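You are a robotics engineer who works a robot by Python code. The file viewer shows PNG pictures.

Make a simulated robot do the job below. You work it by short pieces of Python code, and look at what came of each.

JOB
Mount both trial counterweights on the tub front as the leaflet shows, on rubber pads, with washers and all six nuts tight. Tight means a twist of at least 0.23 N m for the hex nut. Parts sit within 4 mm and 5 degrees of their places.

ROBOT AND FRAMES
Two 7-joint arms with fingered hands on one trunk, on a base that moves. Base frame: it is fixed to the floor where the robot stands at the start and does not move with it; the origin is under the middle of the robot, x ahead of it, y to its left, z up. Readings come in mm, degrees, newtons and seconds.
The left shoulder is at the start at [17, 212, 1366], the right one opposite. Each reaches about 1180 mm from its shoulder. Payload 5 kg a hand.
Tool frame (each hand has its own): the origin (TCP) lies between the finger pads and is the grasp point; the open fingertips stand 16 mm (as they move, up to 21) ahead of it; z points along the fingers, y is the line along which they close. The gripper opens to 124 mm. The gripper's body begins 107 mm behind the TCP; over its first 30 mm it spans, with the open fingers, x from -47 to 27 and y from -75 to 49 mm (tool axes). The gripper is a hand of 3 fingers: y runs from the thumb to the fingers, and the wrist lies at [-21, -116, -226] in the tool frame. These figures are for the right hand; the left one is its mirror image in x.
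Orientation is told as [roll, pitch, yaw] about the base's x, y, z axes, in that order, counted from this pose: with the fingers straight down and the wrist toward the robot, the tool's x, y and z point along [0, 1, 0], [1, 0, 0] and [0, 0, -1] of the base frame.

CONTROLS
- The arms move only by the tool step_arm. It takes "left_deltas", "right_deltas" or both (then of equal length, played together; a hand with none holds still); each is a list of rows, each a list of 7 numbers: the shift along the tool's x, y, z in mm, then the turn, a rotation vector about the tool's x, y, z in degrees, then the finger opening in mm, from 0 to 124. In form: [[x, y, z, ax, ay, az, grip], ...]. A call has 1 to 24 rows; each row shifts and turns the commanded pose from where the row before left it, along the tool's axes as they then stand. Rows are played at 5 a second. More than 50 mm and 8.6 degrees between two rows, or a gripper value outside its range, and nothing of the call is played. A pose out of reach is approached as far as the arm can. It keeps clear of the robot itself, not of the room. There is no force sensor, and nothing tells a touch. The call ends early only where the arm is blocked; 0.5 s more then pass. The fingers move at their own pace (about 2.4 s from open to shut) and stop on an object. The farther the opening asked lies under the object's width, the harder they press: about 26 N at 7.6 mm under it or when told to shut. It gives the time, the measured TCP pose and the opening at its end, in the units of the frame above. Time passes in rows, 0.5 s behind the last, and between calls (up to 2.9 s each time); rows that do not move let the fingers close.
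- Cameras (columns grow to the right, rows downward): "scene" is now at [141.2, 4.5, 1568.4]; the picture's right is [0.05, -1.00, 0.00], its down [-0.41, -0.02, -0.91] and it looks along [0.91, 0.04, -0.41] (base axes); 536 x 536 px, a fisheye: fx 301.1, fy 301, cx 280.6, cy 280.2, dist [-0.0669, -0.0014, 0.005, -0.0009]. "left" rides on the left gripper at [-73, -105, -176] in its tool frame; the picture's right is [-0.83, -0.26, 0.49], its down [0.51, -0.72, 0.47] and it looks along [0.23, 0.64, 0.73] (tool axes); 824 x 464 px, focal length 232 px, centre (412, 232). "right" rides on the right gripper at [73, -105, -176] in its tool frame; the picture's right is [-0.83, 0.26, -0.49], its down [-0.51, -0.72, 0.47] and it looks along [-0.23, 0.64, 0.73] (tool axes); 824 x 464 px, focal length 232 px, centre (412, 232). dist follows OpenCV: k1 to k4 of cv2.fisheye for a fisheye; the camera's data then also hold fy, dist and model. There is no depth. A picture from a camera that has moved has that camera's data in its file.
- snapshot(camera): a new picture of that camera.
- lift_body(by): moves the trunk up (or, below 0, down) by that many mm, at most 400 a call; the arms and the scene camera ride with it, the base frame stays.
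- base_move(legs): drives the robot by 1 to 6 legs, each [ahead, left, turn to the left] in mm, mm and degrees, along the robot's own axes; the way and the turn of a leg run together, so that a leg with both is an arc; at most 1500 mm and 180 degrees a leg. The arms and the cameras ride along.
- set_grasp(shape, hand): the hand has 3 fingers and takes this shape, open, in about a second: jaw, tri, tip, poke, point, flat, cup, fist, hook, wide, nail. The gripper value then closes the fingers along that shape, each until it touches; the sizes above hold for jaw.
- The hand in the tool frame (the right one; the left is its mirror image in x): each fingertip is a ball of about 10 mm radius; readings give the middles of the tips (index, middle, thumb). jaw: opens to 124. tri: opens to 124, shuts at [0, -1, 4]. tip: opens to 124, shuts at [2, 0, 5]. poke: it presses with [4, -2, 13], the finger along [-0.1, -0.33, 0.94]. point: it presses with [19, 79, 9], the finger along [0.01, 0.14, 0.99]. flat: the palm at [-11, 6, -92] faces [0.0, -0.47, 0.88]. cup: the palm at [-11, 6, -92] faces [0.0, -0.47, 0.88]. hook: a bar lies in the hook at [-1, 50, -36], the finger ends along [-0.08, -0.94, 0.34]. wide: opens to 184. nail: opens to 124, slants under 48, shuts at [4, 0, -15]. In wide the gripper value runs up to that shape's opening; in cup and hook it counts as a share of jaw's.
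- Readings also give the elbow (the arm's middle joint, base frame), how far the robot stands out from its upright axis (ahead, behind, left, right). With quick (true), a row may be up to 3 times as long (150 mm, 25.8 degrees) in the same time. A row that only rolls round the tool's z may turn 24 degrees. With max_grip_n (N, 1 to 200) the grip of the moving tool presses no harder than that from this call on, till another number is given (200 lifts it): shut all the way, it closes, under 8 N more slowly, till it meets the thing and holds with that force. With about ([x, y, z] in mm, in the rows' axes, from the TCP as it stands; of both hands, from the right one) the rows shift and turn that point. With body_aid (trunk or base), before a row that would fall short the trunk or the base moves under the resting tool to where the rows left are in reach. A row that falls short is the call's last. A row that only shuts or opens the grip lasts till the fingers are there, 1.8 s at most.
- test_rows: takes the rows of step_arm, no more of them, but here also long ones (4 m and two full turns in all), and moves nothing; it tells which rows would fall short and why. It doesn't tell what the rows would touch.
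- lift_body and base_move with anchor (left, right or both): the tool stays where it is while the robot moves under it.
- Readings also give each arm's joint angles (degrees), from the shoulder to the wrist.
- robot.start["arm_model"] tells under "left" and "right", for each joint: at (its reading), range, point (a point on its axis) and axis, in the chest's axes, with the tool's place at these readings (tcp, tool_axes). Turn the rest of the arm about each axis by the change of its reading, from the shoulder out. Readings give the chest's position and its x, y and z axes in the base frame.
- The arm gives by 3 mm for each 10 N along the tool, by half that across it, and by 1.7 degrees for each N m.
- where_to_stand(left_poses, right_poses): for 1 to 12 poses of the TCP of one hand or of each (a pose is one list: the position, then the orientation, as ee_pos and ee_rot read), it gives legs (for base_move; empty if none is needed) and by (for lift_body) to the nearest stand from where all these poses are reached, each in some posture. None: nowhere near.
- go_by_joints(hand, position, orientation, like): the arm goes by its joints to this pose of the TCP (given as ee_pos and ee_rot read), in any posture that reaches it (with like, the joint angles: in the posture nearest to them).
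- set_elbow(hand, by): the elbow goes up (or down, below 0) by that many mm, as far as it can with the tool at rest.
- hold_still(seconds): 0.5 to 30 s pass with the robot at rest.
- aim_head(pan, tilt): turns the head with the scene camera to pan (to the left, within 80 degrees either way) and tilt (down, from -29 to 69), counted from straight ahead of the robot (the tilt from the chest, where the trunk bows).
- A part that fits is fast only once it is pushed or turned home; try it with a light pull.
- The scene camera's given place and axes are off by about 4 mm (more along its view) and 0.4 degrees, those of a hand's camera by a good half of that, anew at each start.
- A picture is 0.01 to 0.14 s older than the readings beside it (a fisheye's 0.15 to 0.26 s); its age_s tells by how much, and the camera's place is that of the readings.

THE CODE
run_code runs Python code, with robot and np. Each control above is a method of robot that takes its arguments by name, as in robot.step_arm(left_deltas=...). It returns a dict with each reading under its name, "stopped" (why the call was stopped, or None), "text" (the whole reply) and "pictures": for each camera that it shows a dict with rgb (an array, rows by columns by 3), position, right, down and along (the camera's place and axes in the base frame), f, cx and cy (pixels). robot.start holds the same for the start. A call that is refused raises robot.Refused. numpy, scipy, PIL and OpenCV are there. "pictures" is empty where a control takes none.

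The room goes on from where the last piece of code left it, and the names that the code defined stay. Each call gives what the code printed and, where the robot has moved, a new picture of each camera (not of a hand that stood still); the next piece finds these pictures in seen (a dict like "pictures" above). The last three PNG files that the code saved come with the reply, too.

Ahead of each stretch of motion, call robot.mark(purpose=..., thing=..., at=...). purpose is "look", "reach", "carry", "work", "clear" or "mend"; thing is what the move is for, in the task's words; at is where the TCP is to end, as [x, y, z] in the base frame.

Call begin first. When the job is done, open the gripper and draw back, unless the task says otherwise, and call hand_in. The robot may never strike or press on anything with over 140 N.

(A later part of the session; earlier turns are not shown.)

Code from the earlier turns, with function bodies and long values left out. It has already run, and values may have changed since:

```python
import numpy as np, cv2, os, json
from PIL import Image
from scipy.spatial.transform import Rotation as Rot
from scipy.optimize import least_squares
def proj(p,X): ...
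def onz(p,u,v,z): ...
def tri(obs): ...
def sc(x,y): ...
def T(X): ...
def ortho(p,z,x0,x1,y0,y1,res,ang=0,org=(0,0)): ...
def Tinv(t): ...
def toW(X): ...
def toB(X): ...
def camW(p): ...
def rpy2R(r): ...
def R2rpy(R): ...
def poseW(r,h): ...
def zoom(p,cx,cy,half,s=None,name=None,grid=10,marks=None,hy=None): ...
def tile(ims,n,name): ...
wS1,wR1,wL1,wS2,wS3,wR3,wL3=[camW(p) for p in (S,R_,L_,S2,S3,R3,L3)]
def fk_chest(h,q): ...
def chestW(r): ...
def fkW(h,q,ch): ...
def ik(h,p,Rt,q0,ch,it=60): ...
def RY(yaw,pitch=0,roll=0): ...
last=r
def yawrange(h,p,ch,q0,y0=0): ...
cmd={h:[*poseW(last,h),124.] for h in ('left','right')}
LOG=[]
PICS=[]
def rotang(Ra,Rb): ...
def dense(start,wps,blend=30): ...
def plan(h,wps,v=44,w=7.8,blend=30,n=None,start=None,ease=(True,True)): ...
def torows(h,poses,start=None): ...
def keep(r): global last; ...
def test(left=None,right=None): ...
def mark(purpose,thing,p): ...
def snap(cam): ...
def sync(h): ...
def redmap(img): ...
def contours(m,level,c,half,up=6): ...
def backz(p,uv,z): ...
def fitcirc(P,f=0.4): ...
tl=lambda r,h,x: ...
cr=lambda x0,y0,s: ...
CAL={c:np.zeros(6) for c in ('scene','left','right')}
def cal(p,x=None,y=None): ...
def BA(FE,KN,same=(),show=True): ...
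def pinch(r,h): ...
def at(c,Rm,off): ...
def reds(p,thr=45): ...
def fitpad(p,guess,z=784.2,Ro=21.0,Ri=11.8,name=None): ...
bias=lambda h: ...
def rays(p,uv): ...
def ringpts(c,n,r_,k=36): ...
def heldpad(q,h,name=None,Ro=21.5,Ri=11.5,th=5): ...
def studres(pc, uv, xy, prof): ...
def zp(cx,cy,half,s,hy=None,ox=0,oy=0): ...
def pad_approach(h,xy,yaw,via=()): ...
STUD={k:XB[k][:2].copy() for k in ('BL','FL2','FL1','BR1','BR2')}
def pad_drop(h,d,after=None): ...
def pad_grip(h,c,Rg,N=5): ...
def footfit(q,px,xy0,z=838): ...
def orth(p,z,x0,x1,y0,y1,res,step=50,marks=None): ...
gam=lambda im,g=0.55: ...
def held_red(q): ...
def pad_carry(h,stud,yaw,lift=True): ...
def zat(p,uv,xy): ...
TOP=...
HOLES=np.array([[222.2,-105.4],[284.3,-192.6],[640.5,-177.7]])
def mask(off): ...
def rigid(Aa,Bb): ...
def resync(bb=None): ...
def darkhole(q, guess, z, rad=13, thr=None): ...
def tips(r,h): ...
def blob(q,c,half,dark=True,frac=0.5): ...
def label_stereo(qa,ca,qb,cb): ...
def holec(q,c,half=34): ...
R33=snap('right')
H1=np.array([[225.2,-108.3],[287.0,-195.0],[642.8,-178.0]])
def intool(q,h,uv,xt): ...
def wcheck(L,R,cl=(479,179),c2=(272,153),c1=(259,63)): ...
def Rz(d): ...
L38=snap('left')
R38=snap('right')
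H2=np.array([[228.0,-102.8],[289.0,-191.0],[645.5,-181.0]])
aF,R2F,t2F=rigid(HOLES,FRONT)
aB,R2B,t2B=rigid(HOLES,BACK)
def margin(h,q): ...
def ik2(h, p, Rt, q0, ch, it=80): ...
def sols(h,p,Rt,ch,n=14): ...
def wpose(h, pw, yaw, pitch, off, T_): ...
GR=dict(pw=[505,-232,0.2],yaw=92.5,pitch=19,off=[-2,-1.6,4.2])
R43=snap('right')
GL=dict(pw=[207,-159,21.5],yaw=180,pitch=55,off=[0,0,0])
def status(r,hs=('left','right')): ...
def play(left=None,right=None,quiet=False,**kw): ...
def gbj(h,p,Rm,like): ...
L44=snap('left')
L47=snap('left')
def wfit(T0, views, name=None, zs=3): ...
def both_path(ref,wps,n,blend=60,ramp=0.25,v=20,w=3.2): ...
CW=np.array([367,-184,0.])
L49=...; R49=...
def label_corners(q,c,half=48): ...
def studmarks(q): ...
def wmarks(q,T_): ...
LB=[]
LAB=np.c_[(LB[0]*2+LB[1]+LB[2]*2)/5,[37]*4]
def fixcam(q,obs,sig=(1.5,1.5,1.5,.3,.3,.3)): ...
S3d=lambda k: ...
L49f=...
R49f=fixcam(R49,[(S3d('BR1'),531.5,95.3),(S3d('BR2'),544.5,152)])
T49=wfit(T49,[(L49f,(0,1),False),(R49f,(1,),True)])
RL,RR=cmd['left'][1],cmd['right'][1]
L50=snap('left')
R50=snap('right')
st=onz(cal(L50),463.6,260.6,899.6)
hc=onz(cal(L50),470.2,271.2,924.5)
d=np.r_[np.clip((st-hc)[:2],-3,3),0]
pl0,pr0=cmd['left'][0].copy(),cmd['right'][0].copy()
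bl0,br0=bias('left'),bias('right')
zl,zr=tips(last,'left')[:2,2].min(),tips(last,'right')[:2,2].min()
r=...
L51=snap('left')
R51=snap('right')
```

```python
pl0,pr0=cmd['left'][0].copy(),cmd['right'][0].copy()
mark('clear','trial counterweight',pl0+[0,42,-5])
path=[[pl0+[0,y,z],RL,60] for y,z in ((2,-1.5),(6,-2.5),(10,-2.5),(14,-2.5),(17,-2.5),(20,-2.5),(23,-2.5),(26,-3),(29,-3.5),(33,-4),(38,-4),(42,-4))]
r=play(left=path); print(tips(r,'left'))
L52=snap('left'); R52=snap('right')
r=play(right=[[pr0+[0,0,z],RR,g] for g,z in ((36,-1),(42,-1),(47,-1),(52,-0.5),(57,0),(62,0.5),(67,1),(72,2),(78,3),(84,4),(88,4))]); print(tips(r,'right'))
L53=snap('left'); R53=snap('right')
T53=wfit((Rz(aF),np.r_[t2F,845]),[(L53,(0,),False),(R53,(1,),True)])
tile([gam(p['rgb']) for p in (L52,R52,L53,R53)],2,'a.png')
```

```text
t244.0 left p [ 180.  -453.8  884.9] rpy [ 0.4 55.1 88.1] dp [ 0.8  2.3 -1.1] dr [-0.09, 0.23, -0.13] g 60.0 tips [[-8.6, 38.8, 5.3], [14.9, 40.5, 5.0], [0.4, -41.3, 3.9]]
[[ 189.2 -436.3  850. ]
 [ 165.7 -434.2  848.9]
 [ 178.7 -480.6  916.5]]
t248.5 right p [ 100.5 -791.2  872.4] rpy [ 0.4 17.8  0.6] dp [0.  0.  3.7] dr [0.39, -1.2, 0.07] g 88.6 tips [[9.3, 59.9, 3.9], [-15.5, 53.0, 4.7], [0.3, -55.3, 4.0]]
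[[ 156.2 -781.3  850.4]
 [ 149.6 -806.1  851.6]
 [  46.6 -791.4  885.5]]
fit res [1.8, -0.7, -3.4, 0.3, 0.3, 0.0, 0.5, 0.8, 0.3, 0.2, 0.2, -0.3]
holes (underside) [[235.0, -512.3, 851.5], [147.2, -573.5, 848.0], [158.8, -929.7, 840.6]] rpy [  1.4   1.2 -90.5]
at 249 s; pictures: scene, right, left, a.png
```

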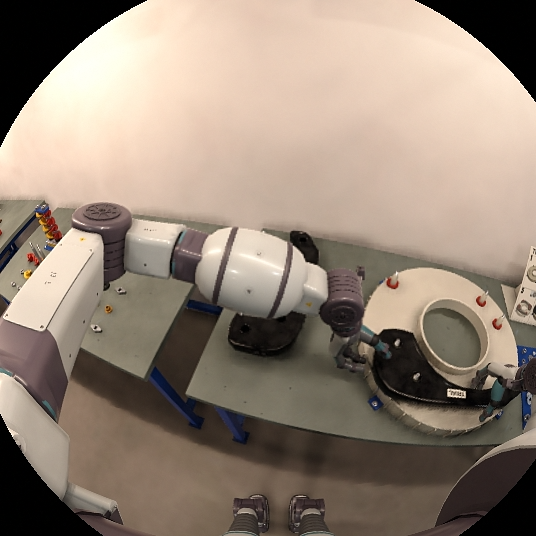

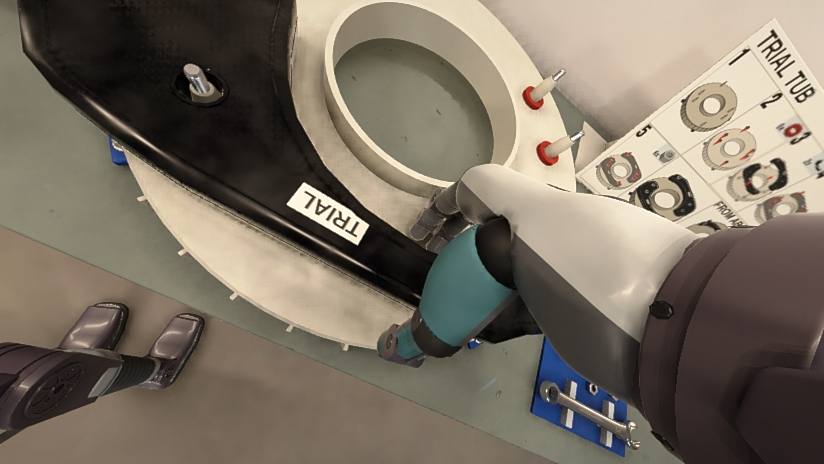

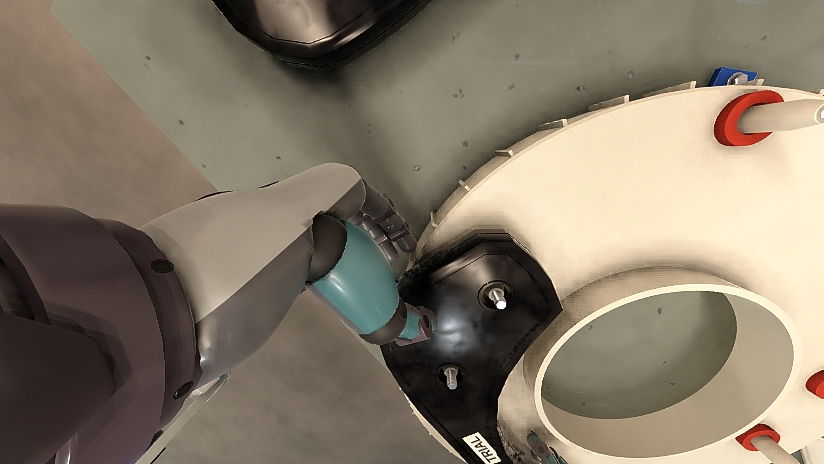

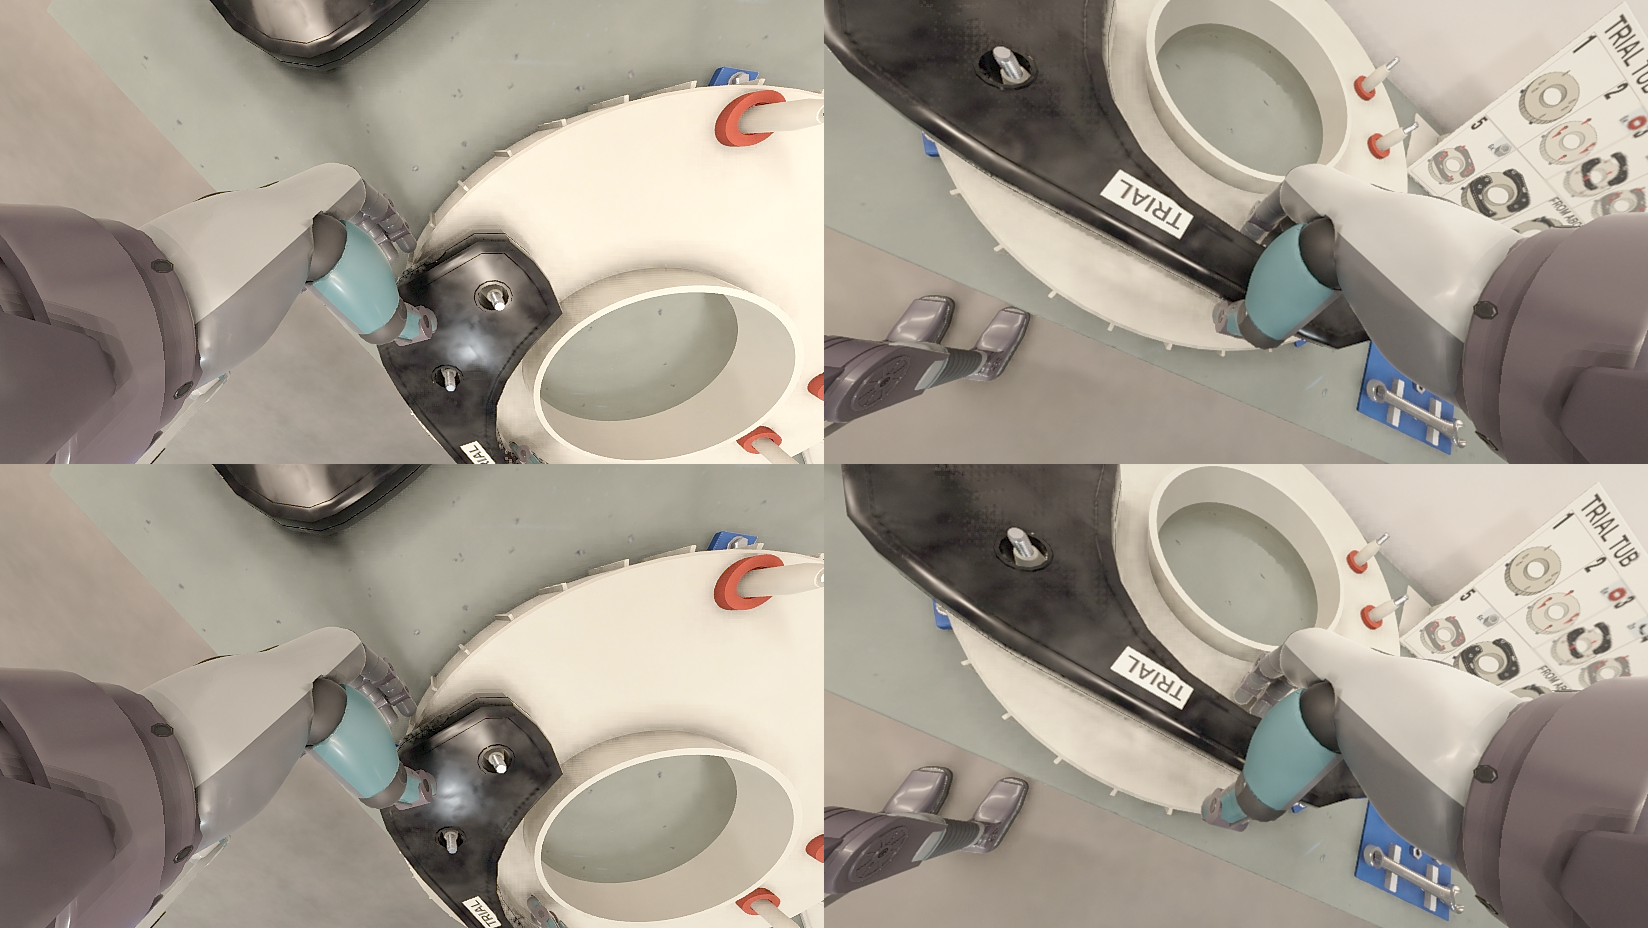

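```python
pl0,pr0=cmd['left'][0].copy(),cmd['right'][0].copy()
mark('clear','trial counterweight',pr0+[60,0,90])
r=play(left=plan('left',[(pl0+[0,25,30],RL,60),(pl0+[20,90,85],RL,60)],n=7),right=plan('right',[(pr0+[0,0,55],RR,88),(pr0+[60,0,95],RY(0,5),88)],n=7))
L54=snap('left'); R54=snap('right'); S54=snap('scene')
Image.fromarray(np.hstack([gam(orth(p,819,130,720,-300,-20,0.6,step=25,marks=np.vstack([TOP,HOLES]))) for p in (S54,L54)])).save('a.png')
Image.fromarray(gam(zoom(S54,440,360,90,6,hy=80))).save('b.png')
# the neighbouring table's front right corner
print(tri([(cal(L44),545,47),(cal(wL1),773,377),(cal(wS1),283.5,509.3)]), tri([(cal(L44),703,385),(cal(R43),554,182)]) if 0 else '')
print([onz(cal(L44),*u,z) for u in ((545,47),(703,385),(455,110),(632,424)) for z in (780,)])
print(tri([(cal(L44),545,47),(cal(L47),605,-5)])[0] if 0 else '', tri([(cal(L44),455,110),(cal(wL1),793,249)]))
```

```text
t251.1 left p [ 198.9 -364.6  968.9] rpy [ 0.3 55.  87.9] dp [-0.4  1.5 -2.1] dr [0.01, 0.17, -0.25] g 60.0 tips [[-8.6, 38.8, 5.3], [14.9, 40.5, 5.0], [0.4, -41.3, 3.9]]
t251.1 right p [ 159.5 -791.5  964.3] rpy [-0.1  5.2  0. ] dp [-0.9 -0.3  0.6] dr [-0.1, 0.2, 0.01] g 87.3 tips [[9.1, 52.9, 4.4], [-15.5, 53.0, 4.7], [0.3, -55.3, 4.0]]
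(array([ -1.5, 146.7, 744.4]), [array([ 1.3, -3.2]), array([-6.8, -2.1]), array([ 1. , -0.1])]) 
[array([  3.1, 124.9, 780. ]), array([667.6, 137.1, 780. ]), array([ -0.4,  -2.4, 780. ]), array([712.8,  -6.6, 780. ])]
 (array([ -1.2,  -1.6, 776.2]), [array([-0.1, -0.4]), array([-0.8, -0.2])])
at 251 s; pictures: scene, right, left, a.png, b.png
```

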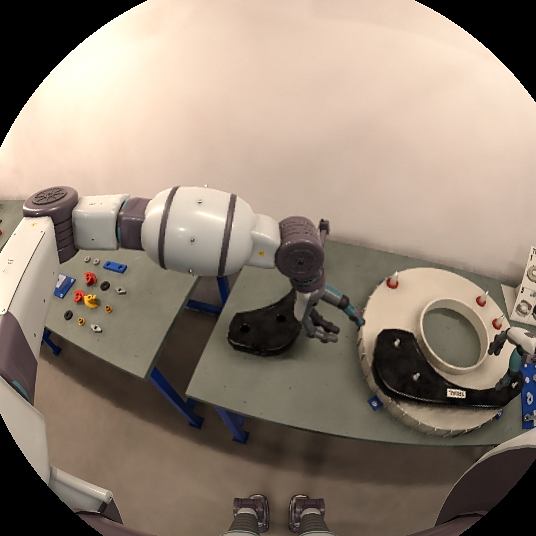

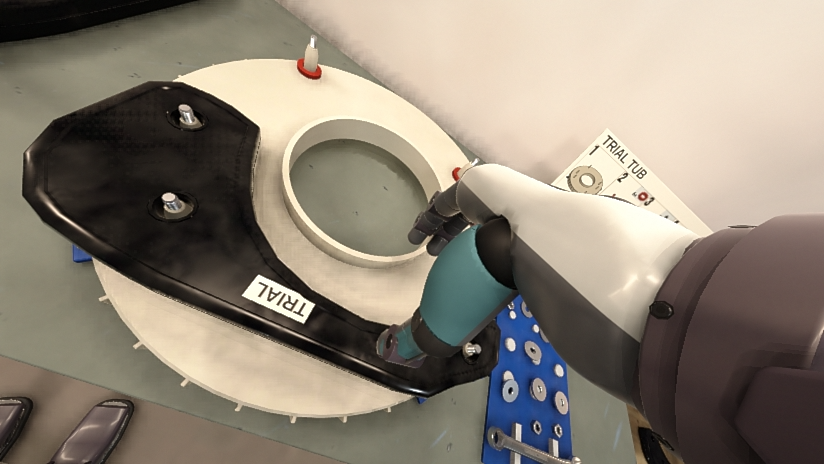

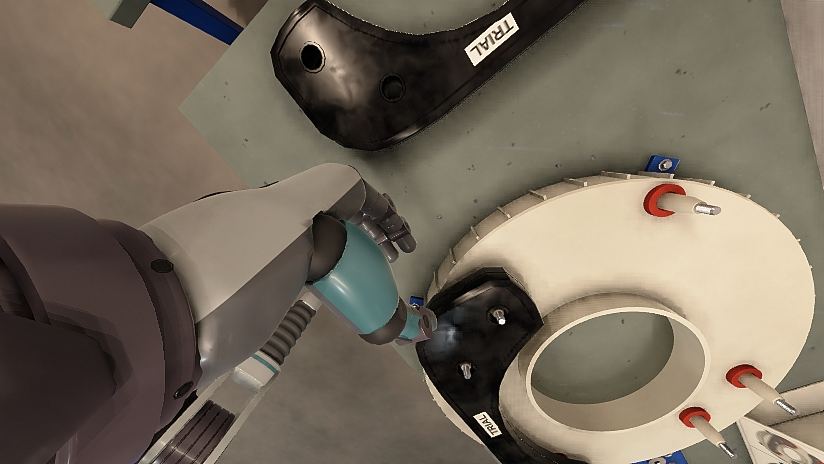

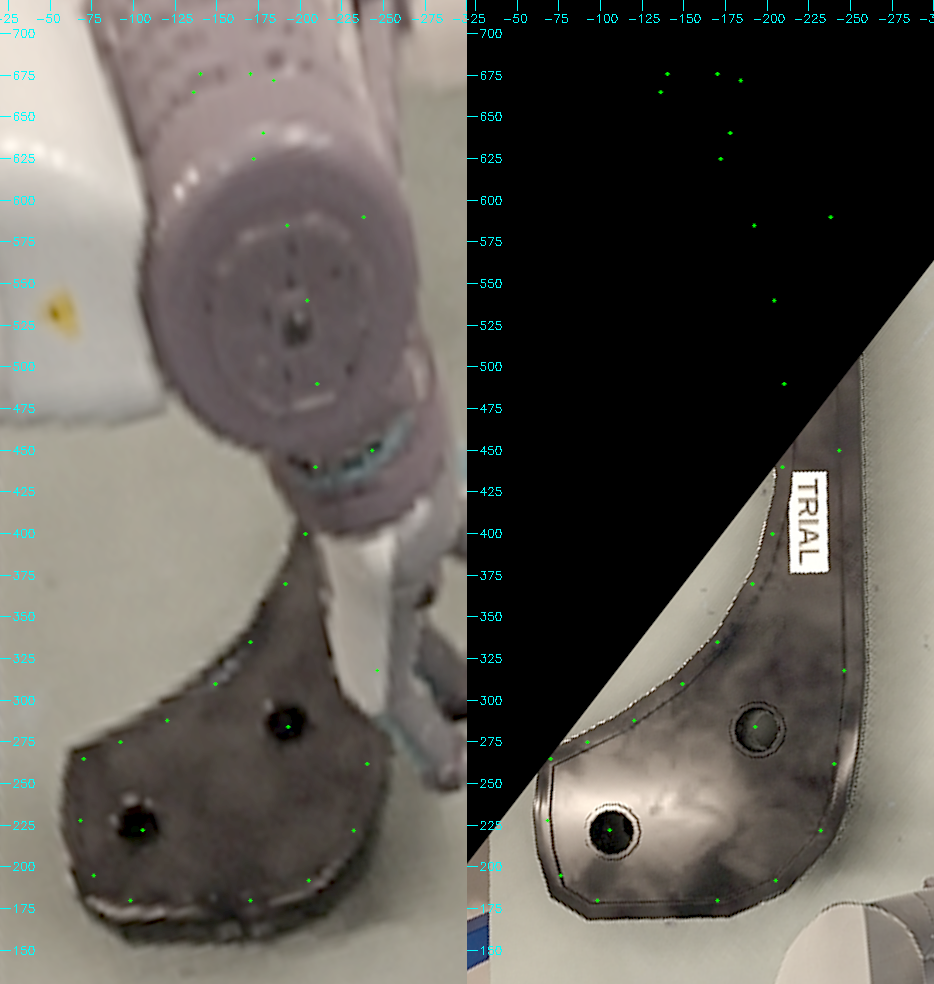

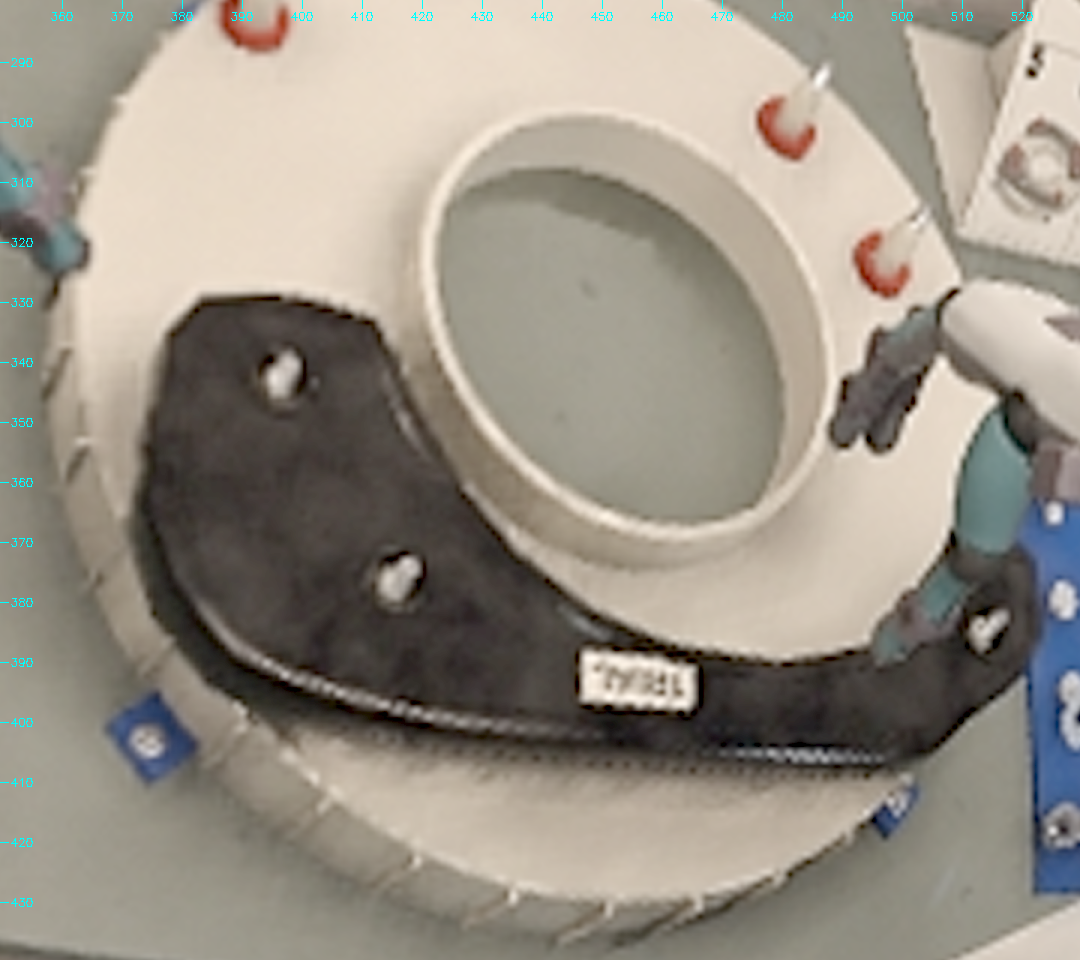

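```python
import inspect
print(GL,GR)
print(TOP)
print(HOLES, LAB if 'LAB' in globals() else None, CW)
q=snap('scene')
from PIL import Image
Image.fromarray(q['rgb']).resize((1072,1072),Image.LANCZOS).save('s.png')
```

```text
{'pw': [207, -159, 21.5], 'yaw': 180, 'pitch': 55, 'off': [0, 0, 0]} {'pw': [505, -232, 0.2], 'yaw': 92.5, 'pitch': 19, 'off': [-2, -1.6, 4.2]}
[[ 265.  -70.]
 [ 228.  -68.]
 [ 195.  -76.]
 [ 180.  -98.]
 [ 180. -170.]
 [ 192. -205.]
 [ 222. -232.]
 [ 262. -240.]
 [ 318. -246.]
 [ 450. -243.]
 [ 590. -238.]
 [ 672. -184.]
 [ 676. -170.]
 [ 676. -140.]
 [ 665. -136.]
 [ 625. -172.]
 [ 585. -192.]
 [ 540. -204.]
 [ 490. -210.]
 [ 440. -209.]
 [ 400. -203.]
 [ 370. -191.]
 [ 335. -170.]
 [ 310. -149.]
 [ 288. -120.]
 [ 275.  -92.]]
[[ 222.2 -105.4]
 [ 284.3 -192.6]
 [ 640.5 -177.7]] [[ 442.2 -232.8   37. ]
 [ 380.8 -234.4   37. ]
 [ 380.2 -210.9   37. ]
 [ 441.6 -211.9   37. ]] [ 367. -184.    0.]
at 251 s; pictures: s.png
```

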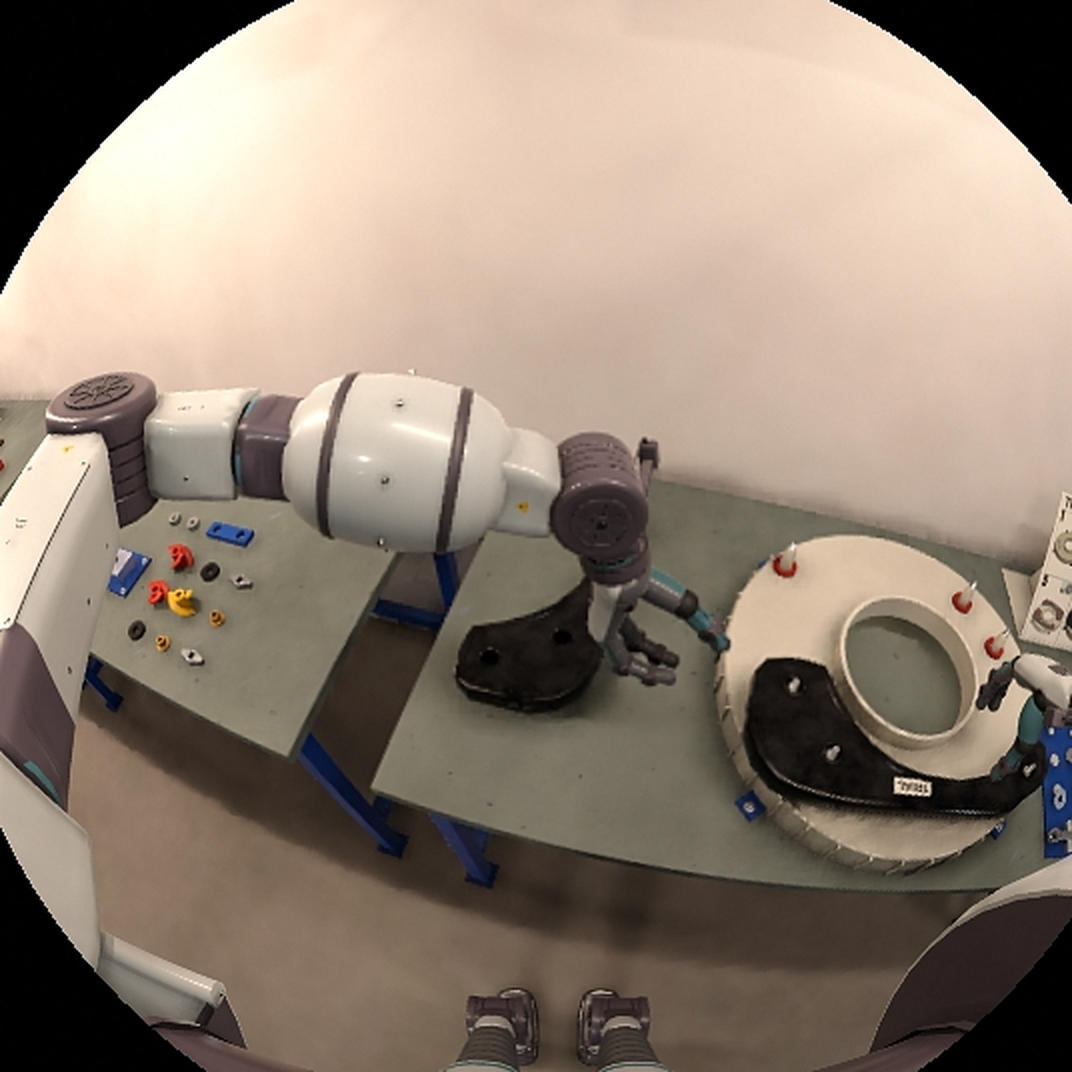

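```python
q=PICS[-1]
T0=(np.eye(3),np.array([0,0,780.]))
zoom(q,270,320,60,8,'a.png',marks=wmarks(q,T0))
def TW(psi,com,zb=780):
    R2=Rz(psi)[:2,:2]; return (psi,R2,np.array(com,float)-R2@CW[:2],zb)
TD=TW(70,(92,-74))
GL2=dict(pw=[207,-118,21.5],yaw=180,pitch=55,off=[0,0,0])
GR2=dict(pw=[505,-222,0.2],yaw=-88,pitch=19,off=[2,-1.6,4.2])
ch0=chestW(last); print(ch0)
def chat(x,y,hd,z=1370.6,bow=10.1):
    return (np.array([x,y,z]),Rz(hd)@Rot.from_euler('y',bow,degrees=True).as_matrix())
def rep(h,p,Rm,ch):
    S=sols(h,p,Rm,ch,n=8); print(h,np.round(p),[ (np.round(s).tolist(),round(margin(h,s).min())) for s in S])
TI=(0,np.eye(2),np.zeros(2),780)
for bx,by in ((-335,-90),(-400,-90),(-450,-90)):
    ch=chat(bx,by,0); print('base',bx,by)
    for T_ in (TI,TD):
        rep('left',*wpose('left',[470,-227,14],-90,0,[0,0,4.5],T_),ch)
        rep('right',*wpose('right',[225,-107,14],13,-5,[0,0,0],T_),ch)
    rep('left',*wpose('left',T_=TD,**GR2),ch); rep('right',*wpose('right',T_=TD,**GL2),ch)
TB=(aB,R2B,t2B,846)
for bx,by in ((-290,-700),(-290,-650),(-290,-750)):
    ch=chat(bx,by,0); print('base',bx,by)
    rep('left',*wpose('left',T_=TB,**GR2),ch); rep('right',*wpose('right',T_=TB,**GL2),ch)
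```

```text
(array([-318.4, -348.3, 1370.6]), array([[ 1. , -0.3,  0.2],
       [ 0.3,  1. ,  0. ],
       [-0.2,  0. ,  1. ]]))
base -335 -90
left [ 470. -227.  798.] [([76.0, -0.0, -84.0, 30.0, -70.0, 56.0, 105.0], 23), ([75.0, -1.0, -81.0, 30.0, 106.0, -57.0, -74.0], 22)]
right [ 225. -107.  794.] [([14.0, 14.0, -31.0, 113.0, -1.0, -70.0, 23.0], 31)]
left [168.   8. 798.] [([74.0, 49.0, -109.0, 121.0, 13.0, -56.0, 82.0], 23)]
right [ -29. -181.  794.] [([-4.0, 38.0, -23.0, 129.0, 57.0, -68.0, -48.0], 15), ([81.0, 57.0, -128.0, 129.0, -152.0, 18.0, -161.0], 11), ([1.0, 45.0, -31.0, 129.0, -122.0, 60.0, 137.0], 15)]
left [177.  40. 784.] [([76.0, 47.0, -105.0, 112.0, 44.0, -59.0, 63.0], 32), ([80.0, 46.0, -110.0, 112.0, -136.0, 57.0, -114.0], 28)]
right [ -25. -202.  802.] [([-2.0, 50.0, -36.0, 136.0, -146.0, 74.0, -16.0], 8), ([64.0, 62.0, -113.0, 136.0, 29.0, -53.0, -158.0], 8)]
base -400 -90
left [ 470. -227.  798.] []
right [ 225. -107.  794.] [([26.0, 21.0, -40.0, 105.0, 5.0, -67.0, 33.0], 39)]
left [168.   8. 798.] [([77.0, 46.0, -108.0, 113.0, 19.0, -51.0, 78.0], 31), ([70.0, 48.0, -99.0, 113.0, -160.0, 53.0, -109.0], 4)]
right [ -29. -181.  794.] [([92.0, 50.0, -135.0, 123.0, -147.0, 11.0, -158.0], 12), ([58.0, 59.0, -93.0, 123.0, 64.0, -30.0, -22.0], 21), ([6.0, 38.0, -26.0, 123.0, -119.0, 68.0, 132.0], 21)]
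left [177.  40. 784.] [([74.0, 44.0, -98.0, 103.0, 49.0, -58.0, 54.0], 41), ([88.0, 41.0, -117.0, 103.0, -128.0, 49.0, -117.0], 30)]
right [ -25. -202.  802.] [([77.0, 58.0, -120.0, 131.0, -143.0, 47.0, 21.0], 13), ([-7.0, 25.0, -14.0, 131.0, 31.0, -92.0, 139.0], 13), ([6.0, 47.0, -36.0, 131.0, -141.0, 77.0, -19.0], 13)]
base -450 -90
left [ 470. -227.  798.] []
right [ 225. -107.  794.] [([63.0, 34.0, -87.0, 99.0, -163.0, 57.0, -110.0], 1), ([27.0, 14.0, -33.0, 99.0, 5.0, -66.0, 23.0], 37)]
left [168.   8. 798.] [([76.0, 45.0, -103.0, 107.0, -155.0, 48.0, -109.0], 9), ([73.0, 45.0, -100.0, 107.0, 25.0, -49.0, 68.0], 37)]
right [ -29. -181.  794.] [([25.0, 49.0, -48.0, 117.0, 69.0, -53.0, -41.0], 27), ([9.0, 31.0, -22.0, 117.0, -119.0, 75.0, 128.0], 27), ([98.0, 45.0, -140.0, 117.0, -145.0, 5.0, -155.0], 7)]
left [177.  40. 784.] [([73.0, 41.0, -94.0, 96.0, 53.0, -58.0, 47.0], 48), ([80.0, 40.0, -103.0, 96.0, -125.0, 54.0, -129.0], 39)]
right [ -25. -202.  802.] [([1.0, 27.0, -17.0, 126.0, 35.0, -92.0, 142.0], 18), ([18.0, 50.0, -45.0, 126.0, -136.0, 73.0, -16.0], 18)]
base -290 -700
left [ 533. -647.  850.] [([85.0, 20.0, -97.0, 63.0, 68.0, -60.0, 51.0], 43)]
right [ 420. -941.  868.] [([43.0, 36.0, -30.0, 83.0, 62.0, -92.0, 112.0], 23), ([52.0, 44.0, -48.0, 83.0, -106.0, 81.0, -64.0], 34), ([52.0, -19.0, 48.0, 83.0, -27.0, -112.0, 53.0], 3)]
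base -290 -650
left [ 533. -647.  850.] [([82.0, 16.0, -93.0, 60.0, 64.0, -63.0, 52.0], 39), ([86.0, 15.0, -101.0, 60.0, -110.0, 59.0, -126.0], 38)]
right [ 420. -941.  868.] [([52.0, 47.0, -48.0, 81.0, -104.0, 81.0, -68.0], 34), ([55.0, 49.0, -53.0, 81.0, 79.0, -78.0, 112.0], 37)]
base -290 -750
left [ 533. -647.  850.] [([93.0, 22.0, -113.0, 64.0, 80.0, -51.0, 52.0], 34), ([91.0, 23.0, -109.0, 64.0, -103.0, 53.0, -129.0], 38)]
right [ 420. -941.  868.] [([55.0, 43.0, -55.0, 85.0, -106.0, 79.0, -58.0], 36), ([54.0, 42.0, -51.0, 85.0, 73.0, -81.0, 121.0], 34)]
at 251 s; pictures: a.png
```

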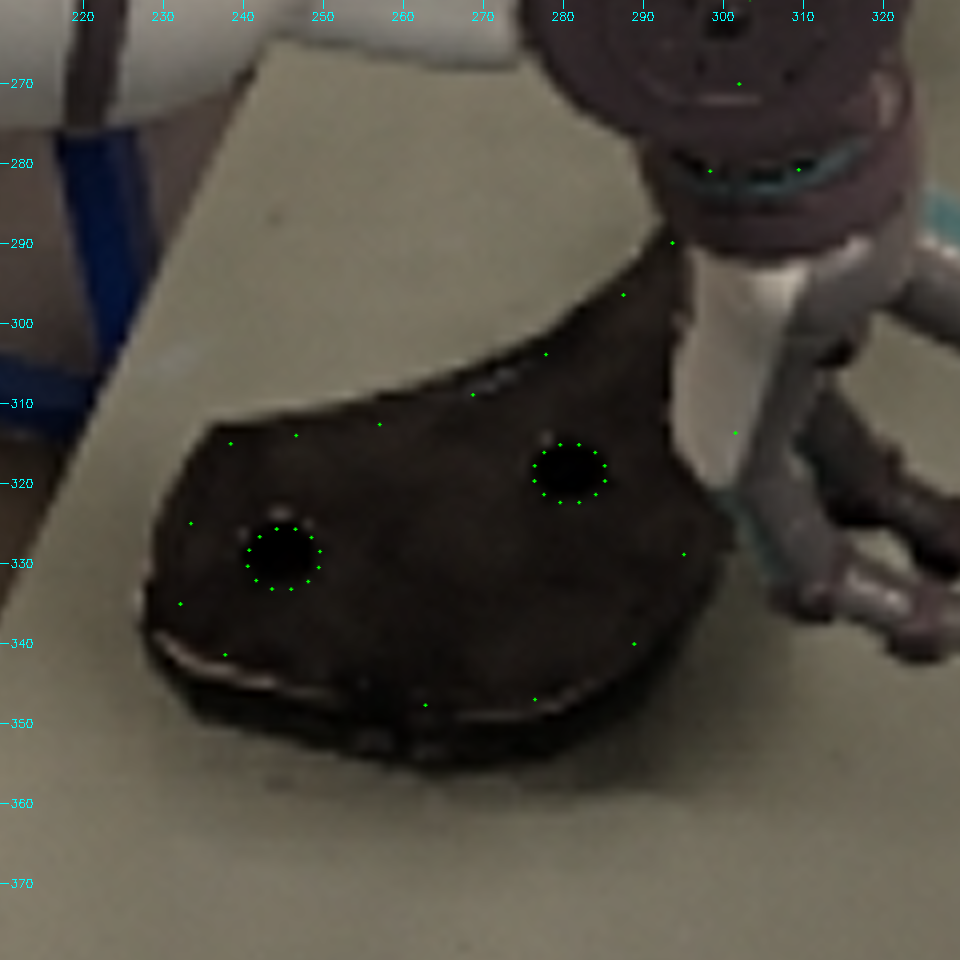

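```python
prev=None
for l in LOG:
    b=l.get('robot x, y, heading')
    if b is not None and (prev is None or np.abs(np.array(b)-prev).max()>6):
        print(l['t'],np.round(toW([b[0],b[1],0])[:2]),round(b[2]-41,1)); prev=np.array(b)
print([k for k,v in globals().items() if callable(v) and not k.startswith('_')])
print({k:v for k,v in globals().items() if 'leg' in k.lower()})
import linecache
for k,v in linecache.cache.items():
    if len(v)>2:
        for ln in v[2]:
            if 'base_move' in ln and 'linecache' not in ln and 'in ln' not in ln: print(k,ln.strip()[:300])
```

```text
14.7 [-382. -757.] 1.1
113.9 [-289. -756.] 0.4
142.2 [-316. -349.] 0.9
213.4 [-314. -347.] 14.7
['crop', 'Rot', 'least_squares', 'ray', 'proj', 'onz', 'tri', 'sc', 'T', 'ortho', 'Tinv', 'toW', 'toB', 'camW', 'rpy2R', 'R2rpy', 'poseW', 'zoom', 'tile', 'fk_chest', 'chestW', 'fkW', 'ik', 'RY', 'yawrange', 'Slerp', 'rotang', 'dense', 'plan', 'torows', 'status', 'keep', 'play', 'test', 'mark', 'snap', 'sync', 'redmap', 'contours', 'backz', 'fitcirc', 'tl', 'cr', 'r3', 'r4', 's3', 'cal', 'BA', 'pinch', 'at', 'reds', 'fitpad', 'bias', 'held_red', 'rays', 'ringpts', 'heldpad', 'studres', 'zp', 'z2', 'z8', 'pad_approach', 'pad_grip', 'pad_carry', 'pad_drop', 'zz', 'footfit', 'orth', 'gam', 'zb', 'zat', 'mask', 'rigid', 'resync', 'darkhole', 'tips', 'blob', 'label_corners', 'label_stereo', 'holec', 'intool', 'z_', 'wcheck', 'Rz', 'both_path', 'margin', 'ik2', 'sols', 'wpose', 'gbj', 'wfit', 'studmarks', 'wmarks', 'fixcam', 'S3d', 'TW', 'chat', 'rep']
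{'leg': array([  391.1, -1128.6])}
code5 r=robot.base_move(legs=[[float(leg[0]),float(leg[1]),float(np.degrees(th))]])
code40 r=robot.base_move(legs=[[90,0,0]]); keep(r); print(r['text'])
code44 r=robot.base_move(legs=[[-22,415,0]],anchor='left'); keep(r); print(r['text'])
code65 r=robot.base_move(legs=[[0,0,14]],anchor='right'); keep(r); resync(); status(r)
at 251 s; pictures: none, as the robot has not moved
```

```python
def baseW(r=None):
    b=(r or last)['robot x, y, heading']; return np.r_[toW([b[0],b[1],0])[:2],b[2]-41]
def bmove(x,y,hd,**kw):
    b=baseW(); d=np.array([x,y])-b[:2]; th=np.radians(hd-b[2]); an=-np.radians(b[2])-th/2
    leg=np.array([np.cos(an)*d[0]-np.sin(an)*d[1],np.sin(an)*d[0]+np.cos(an)*d[1]])/(np.sin(th/2)/(th/2) if abs(th)>1e-6 else 1)
    r=robot.base_move(legs=[[float(leg[0]),float(leg[1]),float(np.degrees(th))]],**kw); keep(r); print('base',baseW(),r.get('stopped')); return r
pL,RL_=wpose('left',[470,-227,14],-90,0,[0,0,4.5],TI)
mark('reach','second trial counterweight',pL)
r=bmove(-333,-90,0); resync(); status(r)
print(chestW(r))
```

```text
base [-338.4  -94.2   -0.3] None
t254.1 left p [ 157.6 -242.   968. ] rpy [ 0.3 55.  73.1] dp [0. 0. 0.] dr [0.0, 0.0, 0.0] g 60.0 tips [[-8.6, 38.8, 5.3], [14.9, 40.5, 5.0], [0.4, -41.3, 3.9]]
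t254.1 right p [   8.8 -644.3  964.4] rpy [  0.    5.2 -14.9] dp [0. 0. 0.] dr [0.0, 0.0, 0.0] g 87.3 tips [[9.1, 52.9, 4.4], [-15.5, 53.0, 4.7], [0.3, -55.3, 4.0]]
(array([-338.7,  -92.3, 1369.7]), array([[ 1. ,  0. ,  0.2],
       [-0. ,  1. , -0. ],
       [-0.2,  0. ,  1. ]]))
at 254 s; pictures: scene, right, left
```

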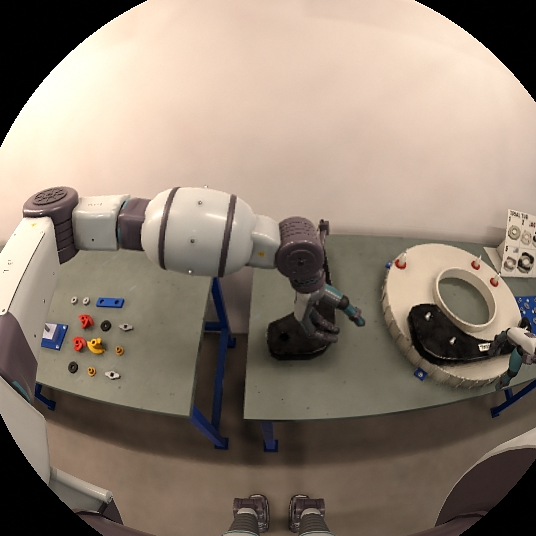

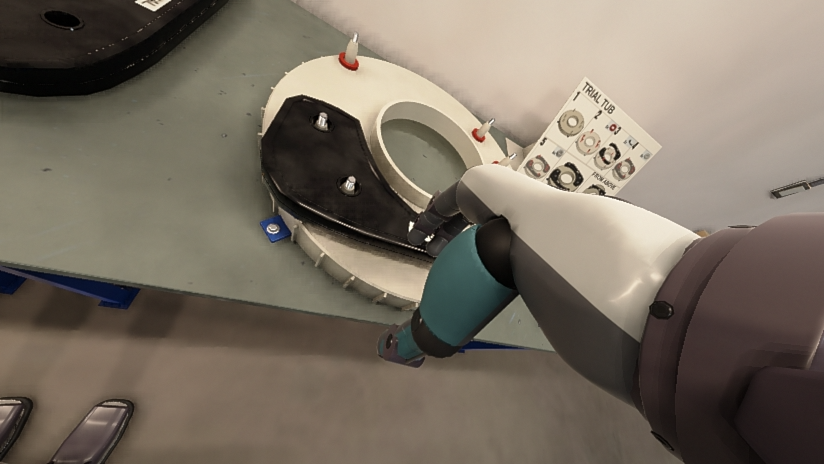

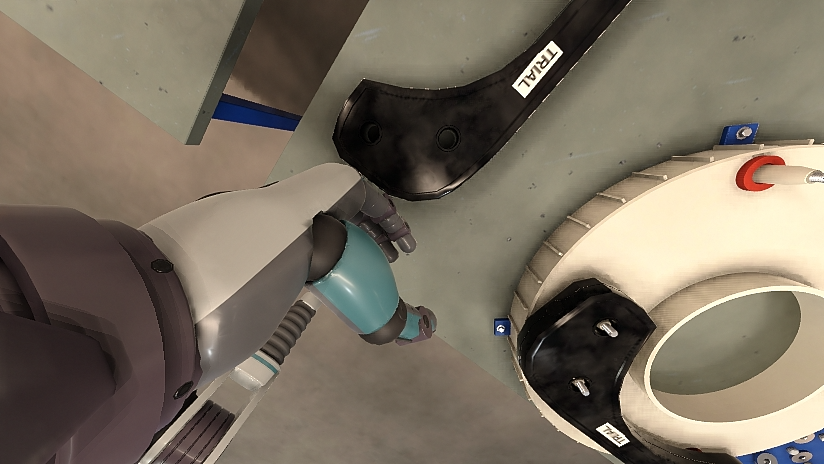

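```python
qL0=camW(seen['left']); qL0['cam']='left'; qL0['read']=LOG[-1]
T1=wfit(T0,[(qL0,[0,1],True)])
ch=chestW(last)
print(sols('left',np.array([465,-227,905.]),RY(-90),ch))
r=gbj('left',np.array([465,-227,905.]),RY(-90),[80,5,-90,45,100,-60,-60])
q=snap('left'); zoom(q,412,232,400,1,'a.png',grid=50,marks=wmarks(q,T1),hy=230)
```

```text
fit res [0.0, -0.2, 0.1, 0.3, 0.1, -0.1, -0.0, 0.1, -0.1, 0.0, -0.1, -0.2]
holes (underside) [[220.9, -105.9, 778.1], [282.0, -193.8, 777.8], [638.3, -183.0, 774.8]] rpy [-0.1  0.5 -0.7]
[array([  91.4,    6.3, -109. ,   47.8,  -46.4,   49. ,  112.2]), array([ 78.2,   6.9, -75.9,  47.8,  98.2, -61.8, -60.3])]
t260.2 left p [ 465.2 -226.3  904.8] rpy [  0.   0. -90.] dp [ 0.2  0.7 -0.2] dr [0.0, 0.0, -0.0] g 59.9 tips [[-8.6, 38.8, 5.3], [14.9, 40.5, 5.0], [0.4, -41.3, 3.9]]
[80.2, 7.3, -81.4, 47.9, 103.5, -59.4, -60.8]
at 260 s; pictures: scene, left, a.png
```

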